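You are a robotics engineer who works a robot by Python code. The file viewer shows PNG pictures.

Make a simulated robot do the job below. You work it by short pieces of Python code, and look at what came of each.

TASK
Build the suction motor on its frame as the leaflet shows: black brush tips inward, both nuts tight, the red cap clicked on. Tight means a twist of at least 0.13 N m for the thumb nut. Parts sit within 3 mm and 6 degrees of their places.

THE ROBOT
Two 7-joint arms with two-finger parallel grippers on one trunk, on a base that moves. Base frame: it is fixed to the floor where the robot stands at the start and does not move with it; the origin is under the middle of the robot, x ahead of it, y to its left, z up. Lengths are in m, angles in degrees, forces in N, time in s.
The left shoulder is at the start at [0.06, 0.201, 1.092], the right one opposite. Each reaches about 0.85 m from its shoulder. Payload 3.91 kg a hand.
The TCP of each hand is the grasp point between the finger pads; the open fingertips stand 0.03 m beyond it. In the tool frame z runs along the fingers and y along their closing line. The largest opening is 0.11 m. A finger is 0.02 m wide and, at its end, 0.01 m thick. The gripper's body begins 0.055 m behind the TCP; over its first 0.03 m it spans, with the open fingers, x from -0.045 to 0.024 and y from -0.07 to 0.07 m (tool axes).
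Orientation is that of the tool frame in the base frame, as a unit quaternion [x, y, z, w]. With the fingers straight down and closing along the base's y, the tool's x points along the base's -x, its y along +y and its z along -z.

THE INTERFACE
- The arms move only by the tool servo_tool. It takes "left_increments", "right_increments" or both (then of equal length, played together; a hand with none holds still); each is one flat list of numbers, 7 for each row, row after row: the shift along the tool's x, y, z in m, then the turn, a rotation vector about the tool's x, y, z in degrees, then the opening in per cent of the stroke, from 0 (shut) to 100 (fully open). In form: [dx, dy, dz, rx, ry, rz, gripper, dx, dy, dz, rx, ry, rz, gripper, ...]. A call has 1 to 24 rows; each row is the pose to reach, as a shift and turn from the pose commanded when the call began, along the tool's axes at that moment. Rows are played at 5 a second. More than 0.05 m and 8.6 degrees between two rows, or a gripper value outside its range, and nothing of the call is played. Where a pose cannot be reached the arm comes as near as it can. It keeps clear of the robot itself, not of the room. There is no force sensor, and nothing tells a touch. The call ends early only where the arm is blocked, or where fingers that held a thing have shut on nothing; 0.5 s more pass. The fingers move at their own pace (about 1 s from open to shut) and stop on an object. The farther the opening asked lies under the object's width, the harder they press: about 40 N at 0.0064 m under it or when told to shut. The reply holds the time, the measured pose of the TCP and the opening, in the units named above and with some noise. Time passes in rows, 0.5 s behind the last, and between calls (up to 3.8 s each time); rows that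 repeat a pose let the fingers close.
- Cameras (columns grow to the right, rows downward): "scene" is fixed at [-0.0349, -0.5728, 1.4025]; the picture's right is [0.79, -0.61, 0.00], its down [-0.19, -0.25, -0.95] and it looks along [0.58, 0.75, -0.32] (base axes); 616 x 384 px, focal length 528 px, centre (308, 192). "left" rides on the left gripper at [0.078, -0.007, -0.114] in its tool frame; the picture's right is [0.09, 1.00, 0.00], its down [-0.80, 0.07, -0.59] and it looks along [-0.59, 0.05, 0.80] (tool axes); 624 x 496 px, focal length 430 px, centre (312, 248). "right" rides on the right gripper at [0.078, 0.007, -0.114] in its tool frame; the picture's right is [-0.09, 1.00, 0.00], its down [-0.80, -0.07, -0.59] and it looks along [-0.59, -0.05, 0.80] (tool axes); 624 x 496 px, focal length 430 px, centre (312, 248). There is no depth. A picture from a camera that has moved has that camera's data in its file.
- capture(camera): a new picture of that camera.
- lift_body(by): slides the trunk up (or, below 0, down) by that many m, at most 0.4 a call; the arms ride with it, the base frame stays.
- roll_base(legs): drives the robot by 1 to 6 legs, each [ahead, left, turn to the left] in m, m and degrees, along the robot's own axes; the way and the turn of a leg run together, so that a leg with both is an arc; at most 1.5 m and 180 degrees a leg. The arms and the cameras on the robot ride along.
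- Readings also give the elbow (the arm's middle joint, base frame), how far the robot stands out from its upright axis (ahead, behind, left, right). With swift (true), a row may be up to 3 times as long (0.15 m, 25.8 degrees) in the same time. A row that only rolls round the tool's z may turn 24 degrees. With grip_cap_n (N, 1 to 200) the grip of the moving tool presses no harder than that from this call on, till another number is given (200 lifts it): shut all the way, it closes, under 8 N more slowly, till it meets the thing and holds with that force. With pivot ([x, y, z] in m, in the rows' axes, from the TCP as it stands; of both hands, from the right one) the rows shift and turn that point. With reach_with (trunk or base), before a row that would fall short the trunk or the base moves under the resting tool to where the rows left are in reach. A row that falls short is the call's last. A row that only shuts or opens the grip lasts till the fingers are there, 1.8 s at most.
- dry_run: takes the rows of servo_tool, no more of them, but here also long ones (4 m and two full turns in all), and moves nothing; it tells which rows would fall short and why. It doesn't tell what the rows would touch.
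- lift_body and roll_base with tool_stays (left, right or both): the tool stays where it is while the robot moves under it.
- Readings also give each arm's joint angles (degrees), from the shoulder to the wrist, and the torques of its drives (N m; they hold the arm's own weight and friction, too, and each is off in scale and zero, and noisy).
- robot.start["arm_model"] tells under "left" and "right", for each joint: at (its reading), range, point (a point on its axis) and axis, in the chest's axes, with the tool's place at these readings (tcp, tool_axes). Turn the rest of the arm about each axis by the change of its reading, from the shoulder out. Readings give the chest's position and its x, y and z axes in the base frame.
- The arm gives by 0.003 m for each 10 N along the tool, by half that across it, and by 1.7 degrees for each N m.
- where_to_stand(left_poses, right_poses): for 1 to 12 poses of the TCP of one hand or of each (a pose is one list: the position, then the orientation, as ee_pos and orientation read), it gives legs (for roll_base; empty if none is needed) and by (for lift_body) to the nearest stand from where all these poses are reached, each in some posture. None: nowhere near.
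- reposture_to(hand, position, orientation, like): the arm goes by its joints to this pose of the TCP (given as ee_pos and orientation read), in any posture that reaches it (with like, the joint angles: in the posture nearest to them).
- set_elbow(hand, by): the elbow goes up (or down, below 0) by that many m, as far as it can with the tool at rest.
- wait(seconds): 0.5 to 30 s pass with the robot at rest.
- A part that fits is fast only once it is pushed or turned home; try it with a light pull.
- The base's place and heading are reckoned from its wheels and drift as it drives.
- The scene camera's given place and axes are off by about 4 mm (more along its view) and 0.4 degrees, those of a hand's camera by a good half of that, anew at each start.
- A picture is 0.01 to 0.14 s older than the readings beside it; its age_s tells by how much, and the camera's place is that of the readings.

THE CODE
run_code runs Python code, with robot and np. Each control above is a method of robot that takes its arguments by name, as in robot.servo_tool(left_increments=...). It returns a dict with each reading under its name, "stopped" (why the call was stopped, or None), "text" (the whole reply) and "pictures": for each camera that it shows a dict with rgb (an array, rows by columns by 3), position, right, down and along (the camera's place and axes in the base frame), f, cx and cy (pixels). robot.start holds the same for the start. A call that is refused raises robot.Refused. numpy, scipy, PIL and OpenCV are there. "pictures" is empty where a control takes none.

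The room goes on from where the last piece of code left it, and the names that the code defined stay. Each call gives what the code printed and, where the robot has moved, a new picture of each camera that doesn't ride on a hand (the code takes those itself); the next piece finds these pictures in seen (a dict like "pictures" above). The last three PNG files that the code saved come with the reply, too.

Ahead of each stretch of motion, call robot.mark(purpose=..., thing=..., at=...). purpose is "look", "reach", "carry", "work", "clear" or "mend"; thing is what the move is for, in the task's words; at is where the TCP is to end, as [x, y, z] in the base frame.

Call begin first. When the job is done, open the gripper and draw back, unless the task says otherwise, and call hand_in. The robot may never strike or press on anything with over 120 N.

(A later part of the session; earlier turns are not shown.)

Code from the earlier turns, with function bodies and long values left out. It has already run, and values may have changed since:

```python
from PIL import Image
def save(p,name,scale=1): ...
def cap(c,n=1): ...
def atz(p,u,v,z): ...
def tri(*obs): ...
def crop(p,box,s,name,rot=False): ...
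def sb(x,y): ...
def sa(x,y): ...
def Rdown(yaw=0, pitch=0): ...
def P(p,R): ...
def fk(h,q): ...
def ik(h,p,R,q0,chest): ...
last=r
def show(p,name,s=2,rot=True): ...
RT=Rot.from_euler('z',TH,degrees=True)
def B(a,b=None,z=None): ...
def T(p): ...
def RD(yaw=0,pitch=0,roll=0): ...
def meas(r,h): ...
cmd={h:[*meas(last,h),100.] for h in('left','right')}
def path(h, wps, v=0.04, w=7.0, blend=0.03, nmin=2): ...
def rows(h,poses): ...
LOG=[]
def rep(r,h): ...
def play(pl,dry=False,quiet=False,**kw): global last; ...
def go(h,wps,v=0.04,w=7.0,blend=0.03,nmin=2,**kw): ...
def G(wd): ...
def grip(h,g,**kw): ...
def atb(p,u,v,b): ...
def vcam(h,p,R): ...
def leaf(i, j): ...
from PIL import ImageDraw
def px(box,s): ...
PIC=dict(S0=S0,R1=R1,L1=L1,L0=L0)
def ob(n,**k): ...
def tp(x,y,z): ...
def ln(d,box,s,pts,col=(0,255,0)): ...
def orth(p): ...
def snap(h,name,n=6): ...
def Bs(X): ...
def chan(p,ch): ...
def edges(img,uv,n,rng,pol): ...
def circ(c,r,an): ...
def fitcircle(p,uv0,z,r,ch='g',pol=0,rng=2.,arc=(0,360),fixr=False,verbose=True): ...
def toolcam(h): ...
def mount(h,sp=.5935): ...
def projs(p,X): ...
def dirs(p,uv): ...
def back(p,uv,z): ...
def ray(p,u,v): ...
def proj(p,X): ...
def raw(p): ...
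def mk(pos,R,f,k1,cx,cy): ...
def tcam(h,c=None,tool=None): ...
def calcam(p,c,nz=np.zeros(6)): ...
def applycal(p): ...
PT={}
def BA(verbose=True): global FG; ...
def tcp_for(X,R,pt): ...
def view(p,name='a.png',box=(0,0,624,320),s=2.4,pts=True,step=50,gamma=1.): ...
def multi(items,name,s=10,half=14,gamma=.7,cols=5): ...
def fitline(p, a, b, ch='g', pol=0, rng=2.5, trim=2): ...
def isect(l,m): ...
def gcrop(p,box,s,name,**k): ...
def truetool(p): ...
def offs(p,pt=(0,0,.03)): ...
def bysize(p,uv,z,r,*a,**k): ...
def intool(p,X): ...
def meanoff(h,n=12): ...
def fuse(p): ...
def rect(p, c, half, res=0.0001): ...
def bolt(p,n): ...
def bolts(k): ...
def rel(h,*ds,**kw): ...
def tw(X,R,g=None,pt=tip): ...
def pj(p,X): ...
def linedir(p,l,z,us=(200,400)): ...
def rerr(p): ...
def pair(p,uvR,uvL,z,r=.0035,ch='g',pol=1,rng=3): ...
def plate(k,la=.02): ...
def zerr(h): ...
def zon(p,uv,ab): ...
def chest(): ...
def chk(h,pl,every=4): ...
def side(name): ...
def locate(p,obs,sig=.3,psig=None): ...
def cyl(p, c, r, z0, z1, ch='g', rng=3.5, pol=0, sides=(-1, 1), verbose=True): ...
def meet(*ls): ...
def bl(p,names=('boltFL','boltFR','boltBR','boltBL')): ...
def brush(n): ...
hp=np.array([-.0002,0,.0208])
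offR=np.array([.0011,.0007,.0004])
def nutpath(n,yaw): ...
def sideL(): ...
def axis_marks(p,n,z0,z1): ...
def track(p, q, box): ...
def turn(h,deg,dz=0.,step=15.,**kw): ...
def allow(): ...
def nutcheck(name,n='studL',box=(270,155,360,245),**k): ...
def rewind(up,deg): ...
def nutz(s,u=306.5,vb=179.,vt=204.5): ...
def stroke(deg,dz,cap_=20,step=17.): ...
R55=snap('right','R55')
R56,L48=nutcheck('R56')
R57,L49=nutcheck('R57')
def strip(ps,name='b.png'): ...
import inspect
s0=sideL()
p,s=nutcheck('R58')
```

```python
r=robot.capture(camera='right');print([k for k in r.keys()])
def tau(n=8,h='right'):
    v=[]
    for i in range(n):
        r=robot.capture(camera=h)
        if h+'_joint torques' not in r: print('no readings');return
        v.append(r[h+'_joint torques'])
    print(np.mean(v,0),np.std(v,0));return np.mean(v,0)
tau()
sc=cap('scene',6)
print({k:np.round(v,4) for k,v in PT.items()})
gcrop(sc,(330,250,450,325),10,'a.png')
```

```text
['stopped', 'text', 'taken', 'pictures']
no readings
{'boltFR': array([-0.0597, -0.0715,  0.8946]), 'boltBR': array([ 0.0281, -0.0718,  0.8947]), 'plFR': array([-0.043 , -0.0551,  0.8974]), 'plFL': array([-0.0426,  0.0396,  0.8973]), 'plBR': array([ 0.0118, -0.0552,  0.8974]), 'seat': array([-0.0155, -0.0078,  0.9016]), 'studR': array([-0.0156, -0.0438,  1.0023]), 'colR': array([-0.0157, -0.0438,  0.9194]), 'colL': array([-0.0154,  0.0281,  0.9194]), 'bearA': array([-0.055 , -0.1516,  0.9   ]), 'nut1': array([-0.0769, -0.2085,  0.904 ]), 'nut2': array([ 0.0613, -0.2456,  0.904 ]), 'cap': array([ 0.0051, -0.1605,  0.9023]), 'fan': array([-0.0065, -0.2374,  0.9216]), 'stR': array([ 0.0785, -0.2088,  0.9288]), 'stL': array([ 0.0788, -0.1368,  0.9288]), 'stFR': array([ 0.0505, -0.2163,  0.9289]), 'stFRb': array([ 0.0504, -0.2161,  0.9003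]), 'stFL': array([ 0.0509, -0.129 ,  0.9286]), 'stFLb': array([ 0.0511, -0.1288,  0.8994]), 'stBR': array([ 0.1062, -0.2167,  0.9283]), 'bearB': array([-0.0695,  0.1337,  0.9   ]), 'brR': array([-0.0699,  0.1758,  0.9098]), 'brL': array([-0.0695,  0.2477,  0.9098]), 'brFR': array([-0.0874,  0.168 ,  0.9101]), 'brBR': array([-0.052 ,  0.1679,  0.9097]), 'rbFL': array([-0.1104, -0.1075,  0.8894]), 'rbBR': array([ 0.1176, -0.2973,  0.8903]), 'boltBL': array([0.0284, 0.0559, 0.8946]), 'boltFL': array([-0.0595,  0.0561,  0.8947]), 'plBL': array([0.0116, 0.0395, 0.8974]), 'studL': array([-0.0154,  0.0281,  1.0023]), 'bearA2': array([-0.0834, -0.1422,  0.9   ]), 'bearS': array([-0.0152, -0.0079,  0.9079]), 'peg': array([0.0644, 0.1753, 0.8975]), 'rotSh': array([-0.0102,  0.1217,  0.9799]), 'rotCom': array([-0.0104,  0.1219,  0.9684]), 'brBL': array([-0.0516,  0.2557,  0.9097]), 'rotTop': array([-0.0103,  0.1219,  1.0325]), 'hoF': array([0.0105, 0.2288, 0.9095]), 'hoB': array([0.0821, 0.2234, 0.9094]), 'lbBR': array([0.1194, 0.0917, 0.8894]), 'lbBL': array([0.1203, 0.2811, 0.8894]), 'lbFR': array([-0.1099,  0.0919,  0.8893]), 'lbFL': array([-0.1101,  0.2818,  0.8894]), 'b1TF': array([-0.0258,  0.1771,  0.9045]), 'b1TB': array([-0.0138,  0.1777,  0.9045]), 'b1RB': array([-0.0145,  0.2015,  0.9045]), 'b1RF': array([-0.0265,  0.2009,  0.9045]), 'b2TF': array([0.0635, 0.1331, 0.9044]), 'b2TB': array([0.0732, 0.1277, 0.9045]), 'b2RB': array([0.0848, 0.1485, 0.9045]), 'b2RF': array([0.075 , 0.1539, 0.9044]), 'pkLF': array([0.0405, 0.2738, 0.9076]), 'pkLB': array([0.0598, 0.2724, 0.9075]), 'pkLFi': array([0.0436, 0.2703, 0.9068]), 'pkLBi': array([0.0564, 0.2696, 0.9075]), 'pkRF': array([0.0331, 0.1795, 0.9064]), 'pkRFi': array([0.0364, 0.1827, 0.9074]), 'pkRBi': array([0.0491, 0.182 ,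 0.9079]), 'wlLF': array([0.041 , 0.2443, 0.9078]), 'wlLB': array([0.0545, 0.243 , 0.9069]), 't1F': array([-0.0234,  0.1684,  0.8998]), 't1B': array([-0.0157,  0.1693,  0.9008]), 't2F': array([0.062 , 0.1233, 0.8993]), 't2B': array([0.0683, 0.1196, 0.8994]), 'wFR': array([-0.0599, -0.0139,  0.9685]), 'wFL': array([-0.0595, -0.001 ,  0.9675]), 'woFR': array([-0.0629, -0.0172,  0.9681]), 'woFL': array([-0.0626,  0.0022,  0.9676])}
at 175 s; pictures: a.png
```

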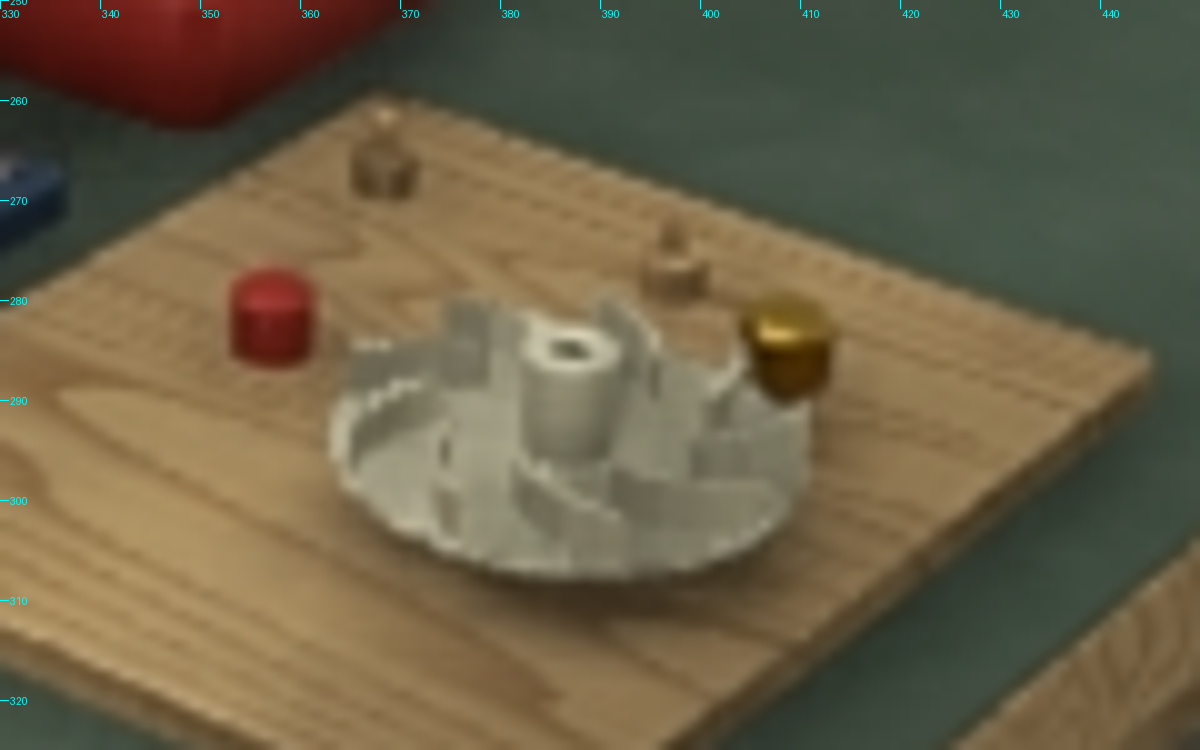

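```python
v=[(r['time'],r['right_joint torques'][6],r['right_width']) for h,c,r in LOG[-28:]]
print(v)
al=np.array([r['right_joint torques'][6] for h,c,r in LOG]);print(al.round(2))
for k in ['R49','R50','R51','R52','R53','R54','R55','R56','R57','R58']:
    p=PIC[k];print(k,rerr(p))
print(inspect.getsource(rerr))
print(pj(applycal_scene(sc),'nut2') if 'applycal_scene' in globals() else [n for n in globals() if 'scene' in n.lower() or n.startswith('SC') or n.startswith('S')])
```

```text
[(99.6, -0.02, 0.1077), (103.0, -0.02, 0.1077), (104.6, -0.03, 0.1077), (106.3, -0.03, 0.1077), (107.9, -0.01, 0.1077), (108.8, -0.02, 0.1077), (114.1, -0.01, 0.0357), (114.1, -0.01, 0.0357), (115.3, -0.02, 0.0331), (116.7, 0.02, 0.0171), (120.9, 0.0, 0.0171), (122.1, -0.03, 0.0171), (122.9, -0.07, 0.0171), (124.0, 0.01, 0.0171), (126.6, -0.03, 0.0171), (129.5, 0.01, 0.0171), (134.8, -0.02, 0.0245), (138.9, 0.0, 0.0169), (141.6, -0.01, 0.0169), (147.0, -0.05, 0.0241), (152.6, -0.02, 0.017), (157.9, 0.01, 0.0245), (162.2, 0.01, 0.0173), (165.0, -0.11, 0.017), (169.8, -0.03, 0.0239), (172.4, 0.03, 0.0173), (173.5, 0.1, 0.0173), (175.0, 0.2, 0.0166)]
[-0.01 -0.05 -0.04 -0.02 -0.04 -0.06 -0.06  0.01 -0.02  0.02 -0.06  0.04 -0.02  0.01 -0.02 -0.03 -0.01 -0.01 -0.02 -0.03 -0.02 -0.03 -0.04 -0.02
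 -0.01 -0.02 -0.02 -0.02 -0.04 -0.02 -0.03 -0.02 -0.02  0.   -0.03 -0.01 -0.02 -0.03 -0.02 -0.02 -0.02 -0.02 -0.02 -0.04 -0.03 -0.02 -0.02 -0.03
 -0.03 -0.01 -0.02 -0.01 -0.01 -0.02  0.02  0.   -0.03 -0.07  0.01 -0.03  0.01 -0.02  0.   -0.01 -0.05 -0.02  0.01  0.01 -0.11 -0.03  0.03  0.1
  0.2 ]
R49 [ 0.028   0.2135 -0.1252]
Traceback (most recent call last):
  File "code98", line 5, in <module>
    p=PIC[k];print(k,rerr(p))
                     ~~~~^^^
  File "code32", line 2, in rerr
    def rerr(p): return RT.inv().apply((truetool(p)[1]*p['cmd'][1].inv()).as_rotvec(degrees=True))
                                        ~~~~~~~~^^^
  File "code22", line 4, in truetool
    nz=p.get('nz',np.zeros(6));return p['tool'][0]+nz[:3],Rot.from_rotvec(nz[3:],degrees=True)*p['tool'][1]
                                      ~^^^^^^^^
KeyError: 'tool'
at 175 s; pictures: none, as the robot has not moved
```

```python
p0=T(cmd['right'][0]);R0=cmd['right'][1]
Rn=RD(15)
Xn=PT['nut2']-offR
robot.mark(purpose='clear',thing='first thumb nut',at=B(p0+[0,0,.06]).tolist())
grip('right',G(.024))
wps=[(p0+[0,0,.068],None,G(.024)),tw([0.0,-0.09,1.062],RD(5),G(.03)),tw(Xn+[0,0.005,.085],Rn,G(.032),pt=hp),tw(Xn+[0,0,.028],Rn,G(.032),pt=hp)]
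pl=path('right',wps,v=[.02,.035,.04,.02],blend=.015)
chk('right',pl,3)
play({'right':pl},dry=True)
print(len(pl),[round(T(p)[2]-.03,4) for p,R,g in pl[:10]],[round(T(p)[1],4) for p,R,g in pl[:10]])
```

```text
right t 176.0 at [-0.0174  0.0259  1.0247] err mm [-1.  -2.2  0.5] rot [-0.02 -0.23 -0.12] w 0.0246 stop None
   q [-42.4, 39.6, -9.0, 93.0, -12.5, 59.8, 43.3] tau [-4.09, -15.06, 1.57, -5.53, 0.07, 0.08, 0.0] chest 1.0931
0 [-0.0165  0.0282  1.0337] [-43.  39.  -9.  92. -12.  61.  43.] 0.0 [-0.22 -0.16  1.39]
3 [-0.0158  0.0233  1.0894] [-44.  35.  -9.  87. -12.  70.  42.] 0.0 [-0.24 -0.17  1.4 ]
6 [-0.0031 -0.0678  1.092 ] [-35.  27. -10.  93. -14.  69.  28.] 0.0 [-0.25 -0.22  1.41]
9 [ 0.029  -0.1632  1.0521] [-22.  27. -13.  95. -16.  63.   9.] 0.0 [-0.24 -0.25  1.4 ]
12 [ 0.0597 -0.2415  1.001 ] [-10.  32. -13.  92. -16.  58.  -8.] 0.0 [-0.2  -0.27  1.37]
15 [ 0.06   -0.2464  0.9524] [ -7.  36. -14.  94. -16.  50.  -9.] 0.0 [-0.18 -0.27  1.36]
every row is in reach
16 [np.float64(1.0037), np.float64(1.0227), np.float64(1.0416), np.float64(1.0594), np.float64(1.0621), np.float64(1.0621), np.float64(1.062), np.float64(1.0563), np.float64(1.0393), np.float64(1.0221)] [np.float64(0.0282), np.float64(0.0282), np.float64(0.0282), np.float64(0.0233), np.float64(-0.002), np.float64(-0.0349), np.float64(-0.0678), np.float64(-0.1003), np.float64(-0.1317), np.float64(-0.1632)]
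at 176 s; pictures: scene
```

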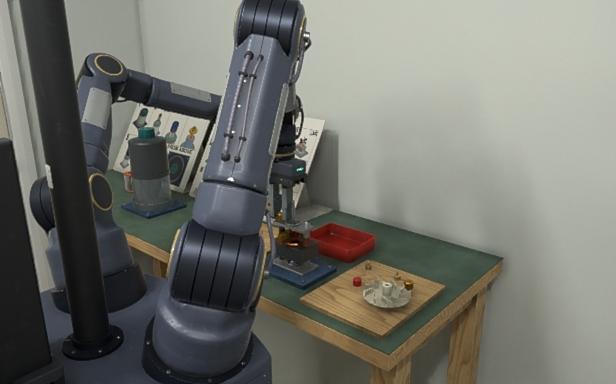

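```python
robot.mark(purpose='reach',thing='second thumb nut',at=B(tcp_for(Xn,Rn,hp)).tolist())
wps=[(p0+[0,0,.072],None,G(.024)),tw([0.0,-0.09,1.064],RD(5),G(.03)),tw(Xn+[0,0.005,.085],Rn,G(.032),pt=hp),tw(Xn+[0,0,.024],Rn,G(.032),pt=hp)]
go('right',wps,v=[.018,.035,.04,.02],blend=.015)
p=fuse(snap('right','R59'));s=sideL();PIC['S59']=s
print(offs(p),pj(p,'nut2'))
uv,c=bysize(p,pj(p,'nut2'),.904,.00817,'yel',-1);print(uv,c,back(p,np.array([uv]),.904),intool(p,back(p,np.array([uv]),.904)[0]))
view(p,'a.png',pts=False);gcrop(s,(240,110,400,270),6,'b.png')
```

```text
right t 180.3 at [ 0.0596 -0.2485  0.9486] err mm [-0.4 -2.2  0.2] rot [ 0.23 -0.11 -0.33] w 0.0325 stop None
   q [-6.4, 36.5, -13.2, 94.1, -15.8, 49.5, -8.7] tau [-5.51, -16.31, 2.05, -4.88, 0.05, 0.1, 0.01] chest 1.093
R59 cam in meas tool [ 0.0747  0.0095 -0.113 ] [-0.01 -0.05 -0.03] in cmd tool [ 0.0759  0.0076 -0.113 ] [-0.21 -0.21  0.3 ]
[ 0.0012  0.0001 -0.0001] [309.5749 168.1642]
(np.float64(311.30644312917326), np.float64(169.4480216391991)) [ 0.0554 -0.246   0.9171] [[ 0.0617 -0.2448  0.904 ]] [-0.0009  0.0012  0.0443]
at 180 s; pictures: scene, a.png, b.png
```

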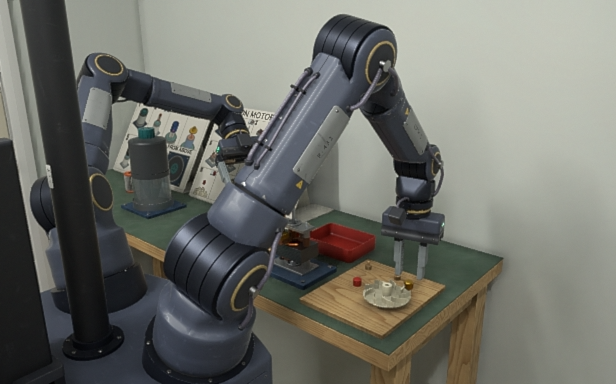

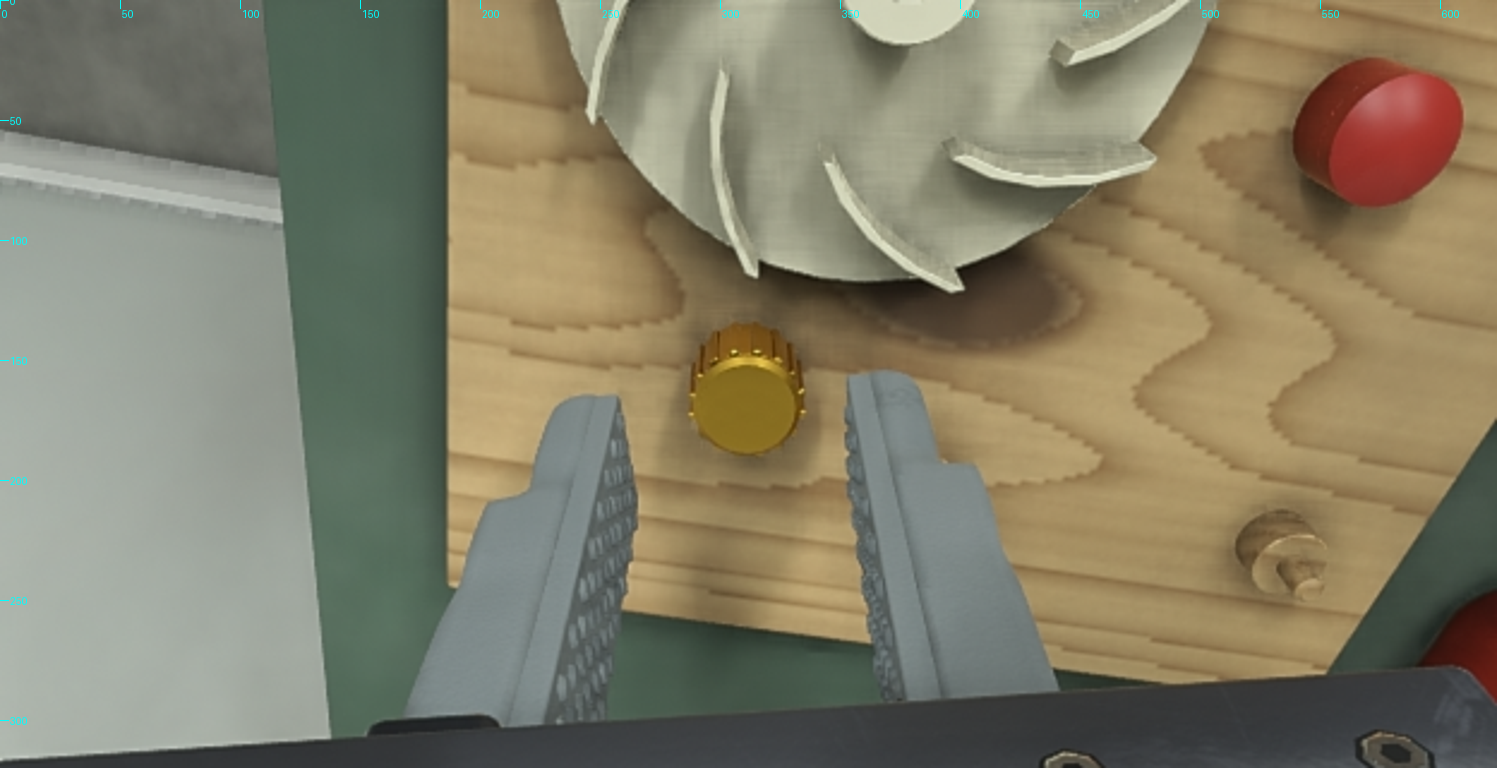

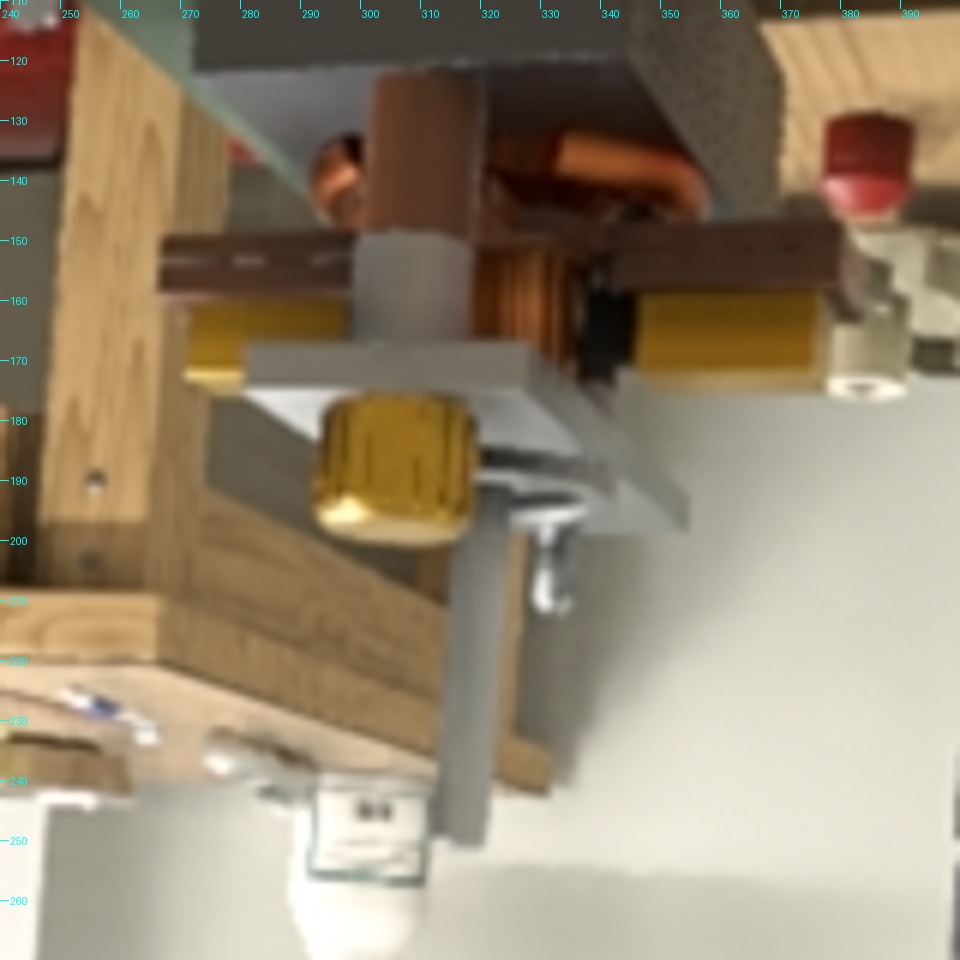

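```python
p=PIC['R59'];p['marks']=[]
uv,c,rr=fitcircle(p,(311,170.5),.904,.00817,'g',0,rng=1.5);print(uv,c,rr,intool(p,c))
def ring(p,c,r,z,n=32): return [pj(p,[c[0]+r*np.cos(t),c[1]+r*np.sin(t),z]) for t in np.linspace(0,2*np.pi,n,endpoint=False)]
gcrop(p,(275,125,345,195),12,'a.png',marks=ring(p,c,.00817,.904)+ring(p,c,.009,.890))
```

```text
circle [ 0.0623 -0.2447  0.904 ] d 16.01 mad 0.040 uv [311.44 170.87]
(np.float64(311.4418287602029), np.float64(170.86545580294867)) [ 0.0623 -0.2447  0.904 ] 0.00800697950681699 [-0.0015  0.0012  0.0443]
at 180 s; pictures: a.png
```

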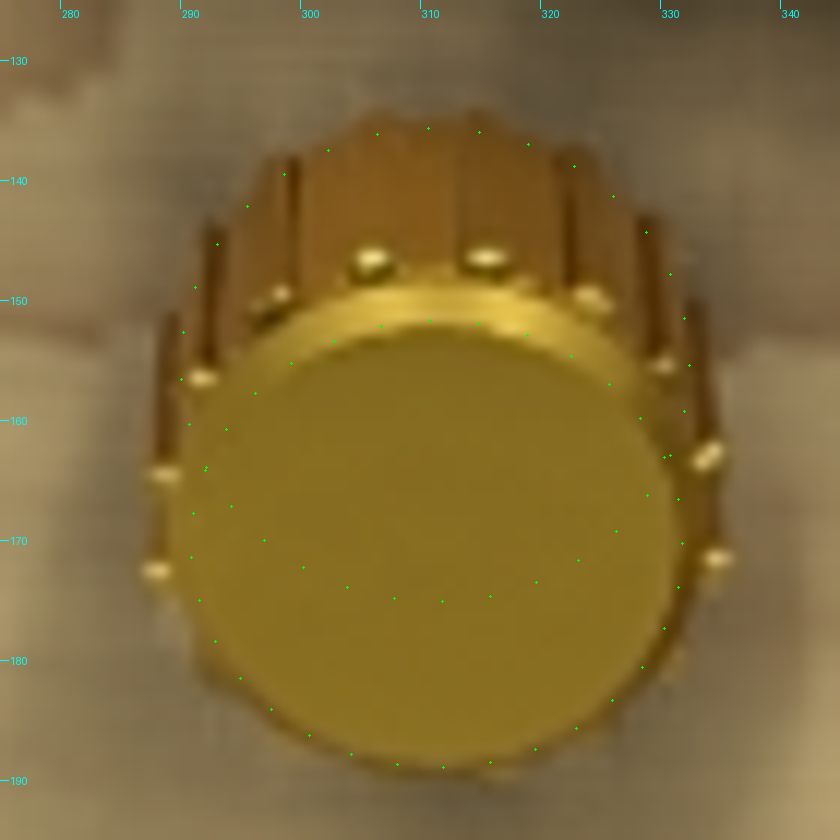

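```python
d=RT.inv().apply(cmd['right'][1].apply([-.0013,.0015,.0236]))
rel('right',d,v=.012)
p=fuse(snap('right','R60'));PT['nut2']=c.copy()
uv,c2,rr=fitcircle(p,pj(p,c),.904,.008,'g',0,rng=2);print(intool(p,c2))
for k in ['R39','R40','R41']:
    q=PIC[k];print(k,T(q['cmd'][0]),q['width'])
o=Image.new('RGB',(1400,700));o.paste(gcrop(p,(255,130,355,230),7,None,marks=ring(p,c2,.008,.904)),(0,0));o.paste(gcrop(PIC['R58'],(255,130,355,230),7,None),(700,0));o.save('a.png')
```

```text
right t 181.3 at [ 0.0608 -0.2457  0.9245] err mm [-0.  -1.1 -0.3] rot [ 0.23  0.01 -0.33] w 0.0325 stop None
   q [-5.6, 39.2, -13.2, 94.4, -15.8, 46.3, -8.5] tau [-5.17, -17.68, 1.75, -4.22, 0.0, -0.03, -0.04] chest 1.093
R60 cam in meas tool [ 0.0761  0.0075 -0.1141] [ 0.09 -0.04 -0.03] in cmd tool [ 0.0765  0.0064 -0.1138] [-0.13 -0.1   0.31]
circle [ 0.0606 -0.245   0.904 ] d 15.97 mad 0.048 uv [307.43 193.93]
[0.0013 0.     0.0207]
R39 [-0.0779 -0.2087  0.9246] 0.0331
R40 [-0.0779 -0.2087  0.9255] 0.0171
R41 [-0.0164  0.0276  1.0417] 0.0171
at 181 s; pictures: scene, a.png
```

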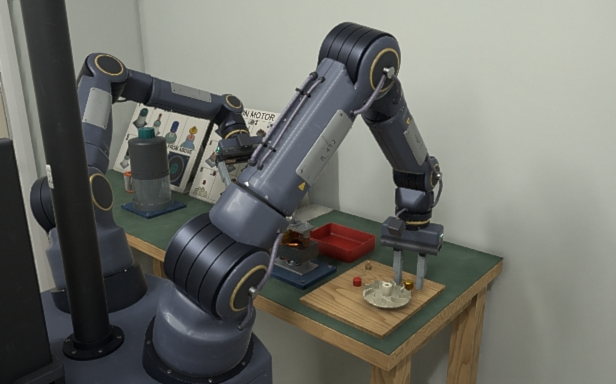

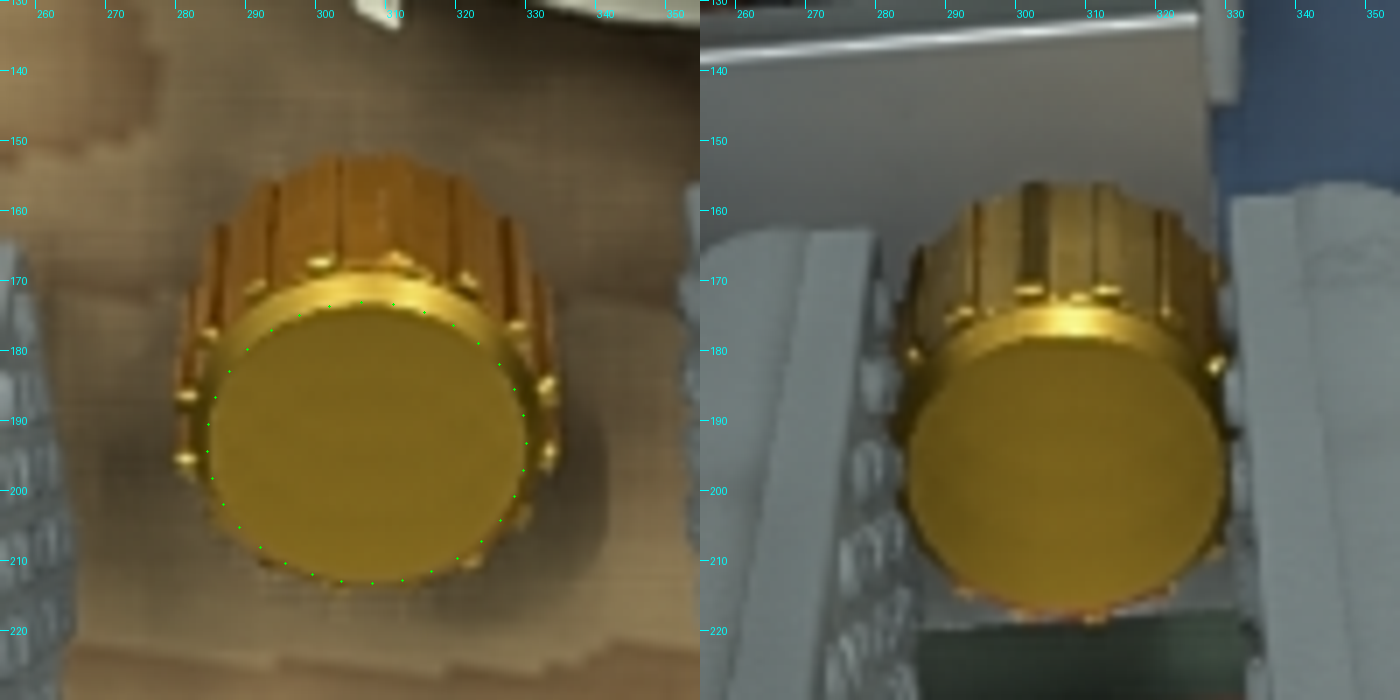

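```python
rel('right',RT.inv().apply(cmd['right'][1].apply([.0015,0,0])),v=.01)
p=fuse(snap('right','R61'))
uv,c2,rr=fitcircle(p,(307,196.5),.904,.008,'g',0,rng=2.5);print(intool(p,c2))
for k in ['R39','R40']:
    q=PIC[k]
    if 'tool' not in q: fuse(q)
    uv_,c_,rr_=fitcircle(q,(307,197),.904,.008,'g',0,rng=2.5);print(intool(q,c_))
o=Image.new('RGB',(1400,700));o.paste(gcrop(p,(255,130,355,230),7,None,marks=ring(p,c2,.008,.904)),(0,0));o.paste(gcrop(PIC['R40'],(255,130,355,230),7,None),(700,0));o.save('a.png')
```

```text
right t 182.2 at [ 0.06   -0.2448  0.9256] err mm [0.6 0.1 0.8] rot [ 0.23 -0.11 -0.33] w 0.0325 stop None
   q [-5.6, 39.0, -13.3, 94.8, -15.9, 46.1, -8.4] tau [-5.11, -16.61, 1.93, -4.61, 0.1, 0.13, -0.05] chest 1.093
R61 cam in meas tool [ 0.0772  0.0073 -0.111 ] [ 0.06 -0.02 -0.03] in cmd tool [ 0.0769  0.0073 -0.1116] [-0.14 -0.19  0.3 ]
circle [ 0.061 -0.245  0.904] d 17.75 mad 0.075 uv [306.19 198.58]
[-0.0003 -0.0006  0.0204]
circle [-0.0761 -0.2079  0.904 ] d 16.11 mad 0.034 uv [306.3  198.56]
[-0.0001 -0.0005  0.0199]
circle [-0.0772 -0.2081  0.904 ] d 16.10 mad 0.037 uv [307.54 198.1 ]
[-0.0004 -0.0001  0.0207]
at 182 s; pictures: scene, a.png
```

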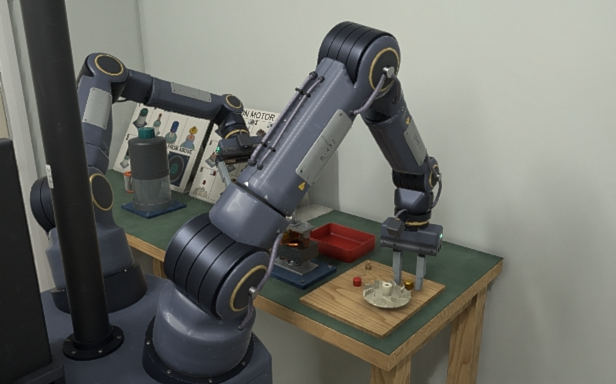

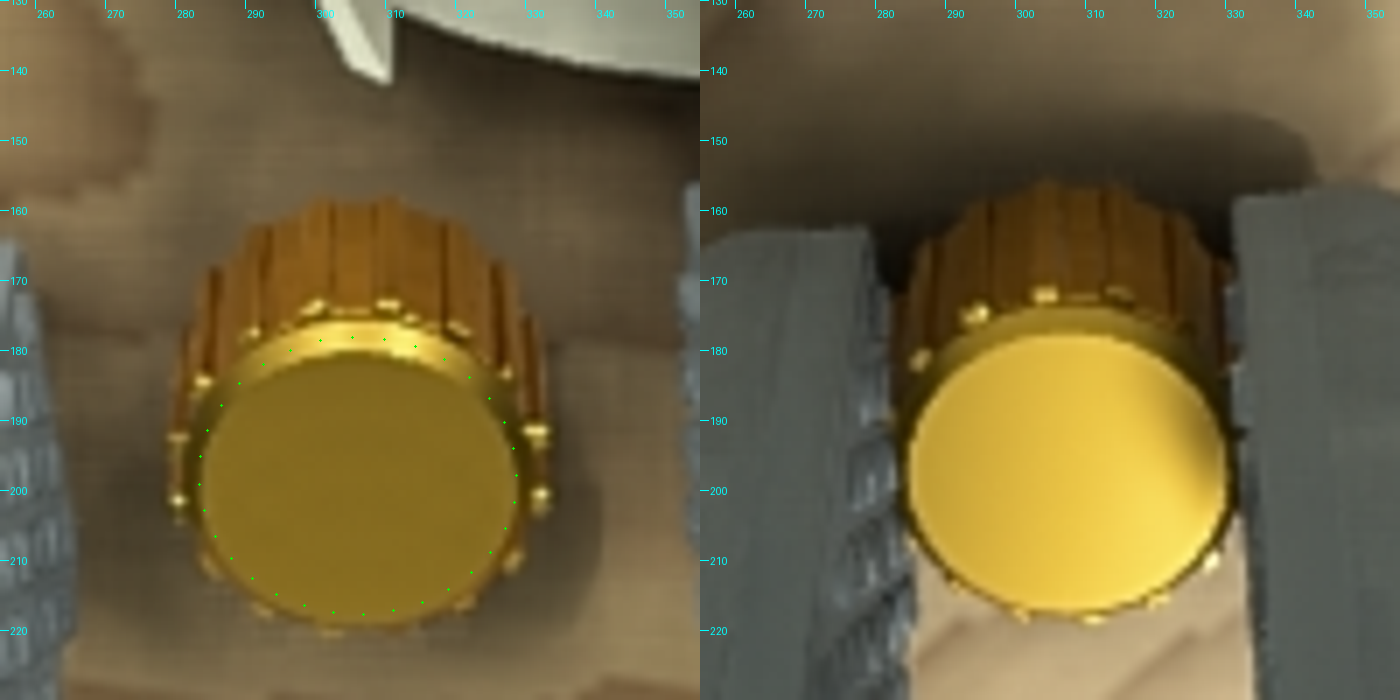

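```python
pp,R,g=cmd['right'];pp=pp+R.apply([-.0005,0,0])
play({'right':[(pp,R,g),(pp,R,0)]},grip_cap_n=20)
p=snap('right','R62');p['contact']=True;fuse(p)
uv,c2,rr=fitcircle(p,(307,199),.904,.008,'g',0,rng=1.5);print(intool(p,c2))
o=Image.new('RGB',(1400,700));o.paste(gcrop(p,(255,130,355,230),7,None,marks=ring(p,c2,.008,.904)),(0,0));o.paste(gcrop(PIC['R40'],(255,130,355,230),7,None),(700,0));o.save('a.png')
p0=T(cmd['right'][0]);c0=np.r_[PT['studR'][:2],0]-offR
wps=[(p0+[0,0,.025],RD(17),None),tw([.055,-.235,.985],RD(75),pt=hp),tw([.02,-.15,1.04],RD(150),pt=hp),tw(c0+[0,-.012,1.046],RD(212),pt=hp),tw(c0+[0,0,1.036],RD(222),pt=hp),tw(c0+[0,0,1.0213],RD(222),pt=hp)]
pl=path('right',wps,v=[.02,.035,.035,.03,.015,.008],w=8.2,blend=.03)
print(len(pl));chk('right',pl,3)
```

```text
right t 183.6 at [ 0.0612 -0.2455  0.9258] err mm [ 1.3 -0.6  1. ] rot [ 0.23  0.12 -0.08] w 0.017 stop None
   q [-5.6, 39.3, -13.2, 94.3, -15.9, 46.7, -8.7] tau [-5.4, -17.09, 1.77, -4.54, 0.0, 0.05, -0.03] chest 1.093
R62 cam in meas tool [ 0.0747  0.0079 -0.1125] [ 0.12  0.03 -0.06] in cmd tool [ 0.0735  0.0065 -0.1136] [-0.13  0.09  0.02]
circle [ 0.0627 -0.2446  0.904 ] d 16.09 mad 0.046 uv [307.42 196.95]
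[-0.0001 -0.0001  0.0211]
30
0 [ 0.0599 -0.2448  0.9345] [ -6.  38. -13.  95. -16.  48.  -9.] 0.0 [-0.17 -0.27  1.35]
3 [ 0.0588 -0.2427  0.9608] [ -5.  35.  -9.  94. -19.  52. -25.] 0.0 [-0.18 -0.28  1.36]
6 [ 0.0557 -0.2365  0.9909] [ -3.  32.  -3.  93. -22.  57. -46.] 0.0 [-0.2  -0.29  1.37]
9 [ 0.05   -0.2231  1.0117] [ -1.  30.   3.  94. -25.  60. -66.] 0.0 [-0.21 -0.3   1.37]
12 [ 0.0406 -0.2     1.0286] [ -1.  28.   8.  95. -27.  63. -84.] 0.0 [-0.22 -0.3   1.37]
15 [ 0.0295 -0.1729  1.0461] [  -1.   27.   14.   96.  -28.   66. -103.] 0.0 [-0.22 -0.3   1.38]
18 [ 0.0173 -0.1425  1.0593] [  -2.   27.   20.   96.  -30.   69. -120.] 0.0 [-0.23 -0.3   1.38]
21 [ 0.0039 -0.1085  1.0633] [  -3.   28.   25.   97.  -32.   70. -137.] 0.0 [-0.22 -0.3   1.38]
24 [-0.0117 -0.0682  1.0651] [  -5.   30.   31.   98.  -34.   71. -153.] 0.0 [-0.21 -0.29  1.37]
27 [-0.0166 -0.0451  1.0539] [  -5.   34.   34.   98.  -37.   71. -168.] 0.0 [-0.19 -0.28  1.36]
29 [-0.0166 -0.0444  1.0417] [  -5.   35.   34.   99.  -38.   69. -167.] 0.0 [-0.18 -0.28  1.36]
at 184 s; pictures: scene, a.png
```

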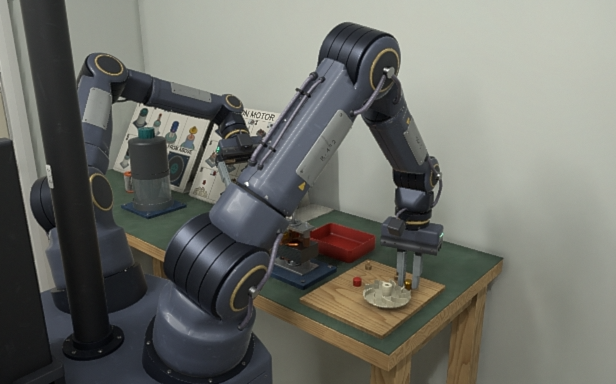

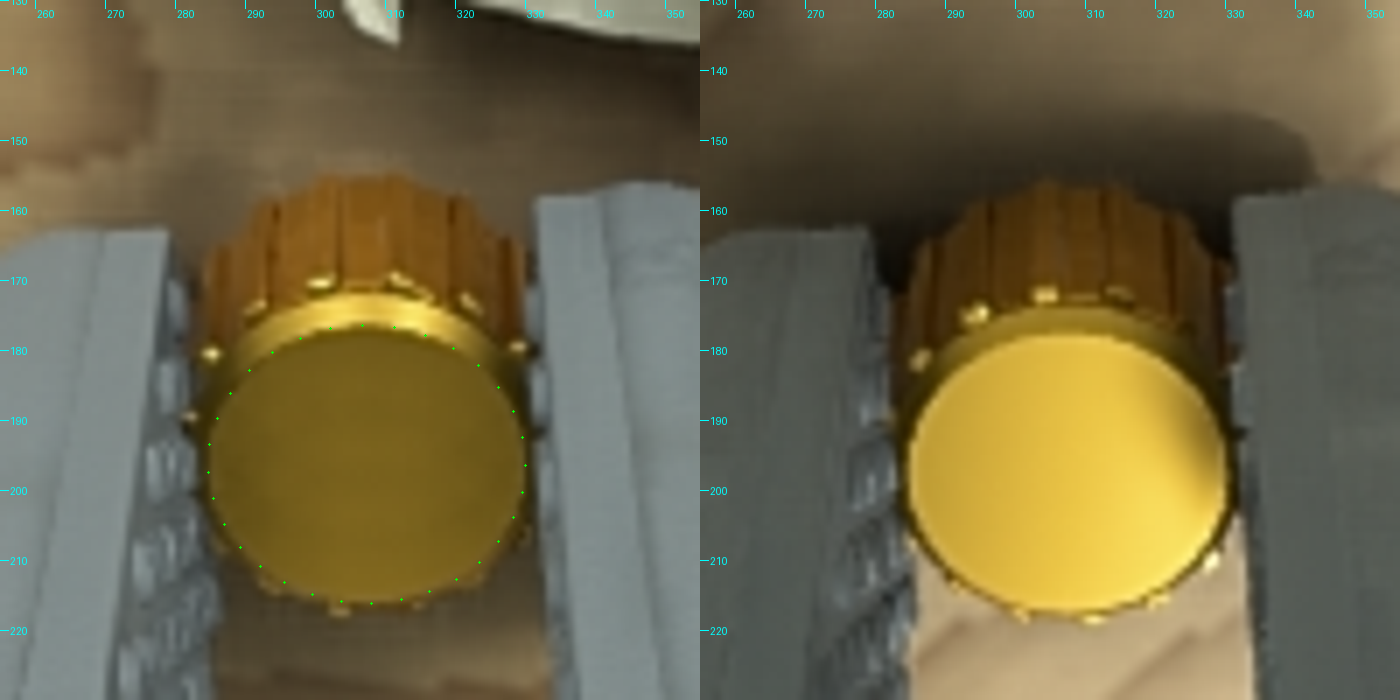

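```python
hp=np.array([0.,-.0001,.021])
print([j['range'] for j in robot.start['arm_model']['right']['joints']] if 'joints' in robot.start['arm_model']['right'] else robot.start['arm_model']['right'].keys())
Y=217
wps=[(p0+[0,0,.025],RD(17),None),tw([.055,-.235,.985],RD(75),pt=hp),tw([.02,-.15,1.04],RD(150),pt=hp),tw(c0+[0,-.012,1.046],RD(Y-10),pt=hp),tw(c0+[0,0,1.036],RD(Y),pt=hp),tw(c0+[0,0,1.0213],RD(Y),pt=hp)]
pl=path('right',wps,v=[.02,.035,.035,.03,.015,.008],w=8.2,blend=.03)
play({'right':pl[1::2]+[pl[-1]]},dry=True)
robot.mark(purpose='carry',thing='second thumb nut',at=B(tcp_for(c0+[0,0,1.0075],RD(Y),hp)).tolist())
play({'right':pl})
p,s=nutcheck('R63',box=(290,170,380,260));PIC['S63']=s
allow()
print(offs(p,hp),rerr(p))
view(p,'b.png',pts=False)
```

```text
dict_keys(['at', 'range', 'point', 'axis', 'slides', 'tcp', 'tool_axes'])
every row is in reach
right t 189.0 at [-0.0099 -0.0706  1.0663] err mm [0.9 0.6 1. ] rot [ 0.1   0.23 -0.02] w 0.017 stop None
   q [-4.1, 29.9, 30.5, 97.6, -33.3, 71.3, -148.0] tau [-4.3, -14.44, 4.41, -4.9, -0.04, -0.04, 0.03] chest 1.093
right t 190.3 at [-0.0163 -0.0439  1.0422] err mm [0.4 0.7 0.3] rot [0.   0.   0.06] w 0.017 stop None
   q [-5.5, 34.4, 32.4, 98.8, -36.8, 68.7, -163.1] tau [-4.3, -15.71, 4.97, -4.8, -0.04, -0.05, 0.01] chest 1.0926
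R63 cam in meas tool [ 0.079   0.0066 -0.1129] [ 0.16  0.02 -0.02] in cmd tool [ 0.0798  0.0062 -0.1132] [ 0.16  0.02 -0.07]
["right joints allow a turn about the tool's z of: [360.0, -30.0]"]
[ 0.0006  0.0013 -0.0002] [0.072  0.0664 0.0398]
at 190 s; pictures: scene, a.png, b.png
```

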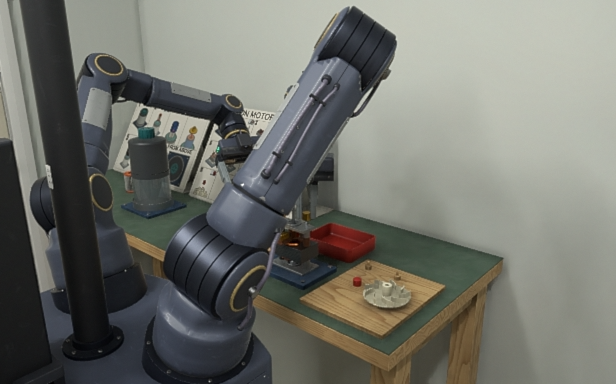

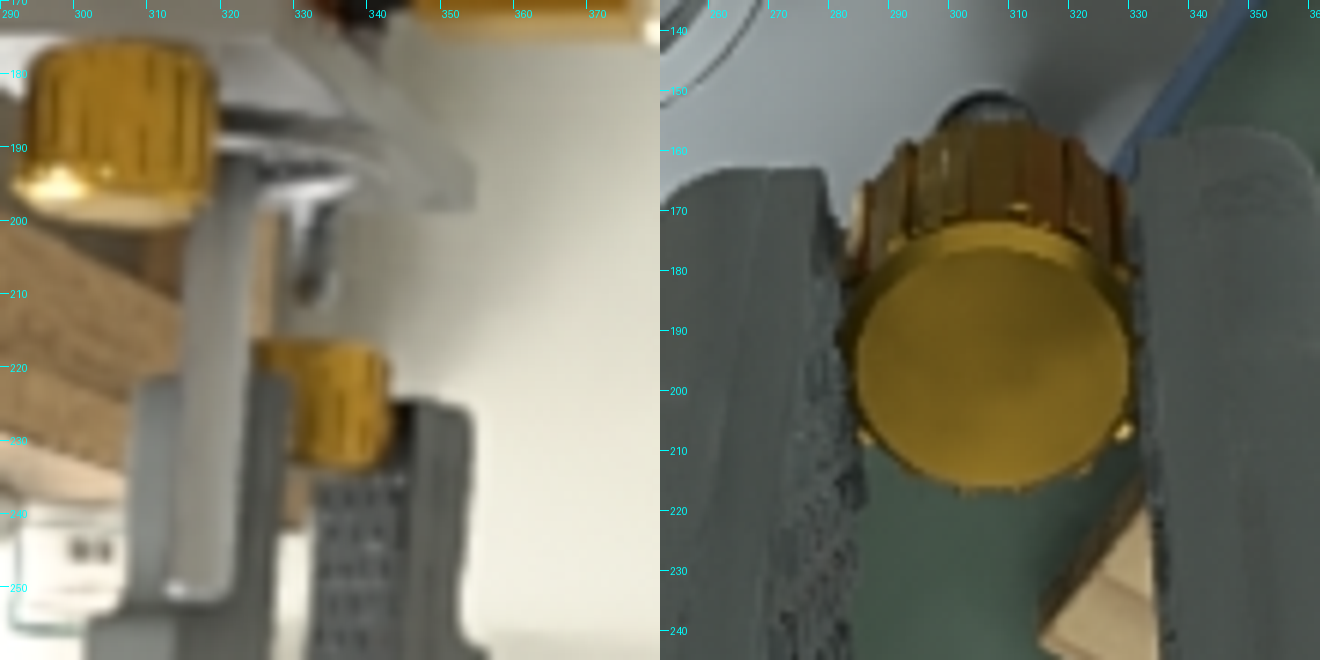

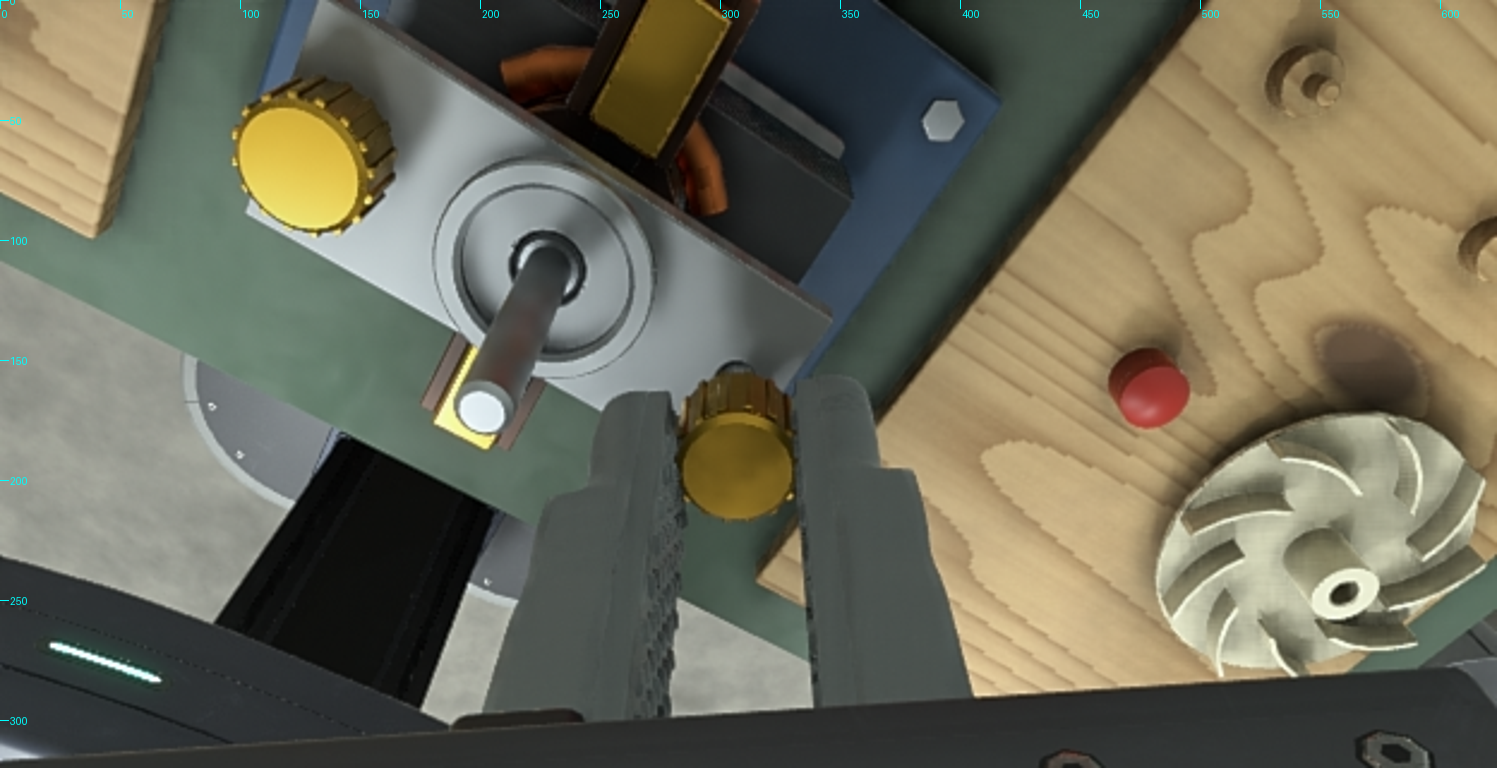

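```python
p=PIC['R63'];p['marks']=[]
uv,cn,rr=fitcircle(p,(124,70),1.004,.008,'g',-1,rng=2.5)
uv,cr,rr=fitcircle(p,(226,112),.993,.018,'g',0,rng=2.5)
uv,cr2,rr=fitcircle(p,(226,112),.993,.0147,'g',1,rng=2.5,arc=(0,180))
uv,cs,rr=fitcircle(p,(201,171),1.041,.0028,'g',-1,rng=2.5)
b=bl(p,['boltFR']);print(b,pj(p,'boltFR'))
a,R=truetool(p);print('nut2 top',T(a+R.apply(hp)))
uv,c2,rr=fitcircle(p,(307,197),T(a+R.apply(hp))[2],.008,'g',0,rng=1.5);print(intool(p,c2))
s=PIC['S63']
im=gcrop(p,(90,20,410,230),4.5,'a.png',marks=p['marks']+ring(p,PT['studR'],.0045,.989))
gcrop(s,(310,190,360,240),16,'b.png',marks=ring(s,PT['studR'],.0095,1.008)+ring(s,PT['studR'],.003,1.0))
```

```text
circle [-0.0159  0.0283  1.004 ] d 15.95 mad 0.031 uv [124.74  70.96]
circle [-0.0157 -0.0066  0.993 ] d 34.74 mad 0.103 uv [226.04 114.39]
circle [-0.0148 -0.0061  0.993 ] d 29.84 mad 0.121 uv [225.8  111.82]
circle [-0.0155 -0.007   1.041 ] d 5.37 mad 0.030 uv [200.97 171.76]
{} [310.6743 170.9342]
nut2 top [-0.0161 -0.0433  1.0207]
circle [-0.0161 -0.0433  1.0207] d 16.10 mad 0.041 uv [307.43 196.9 ]
[-0.     -0.0001  0.021 ]
at 190 s; pictures: a.png, b.png
```

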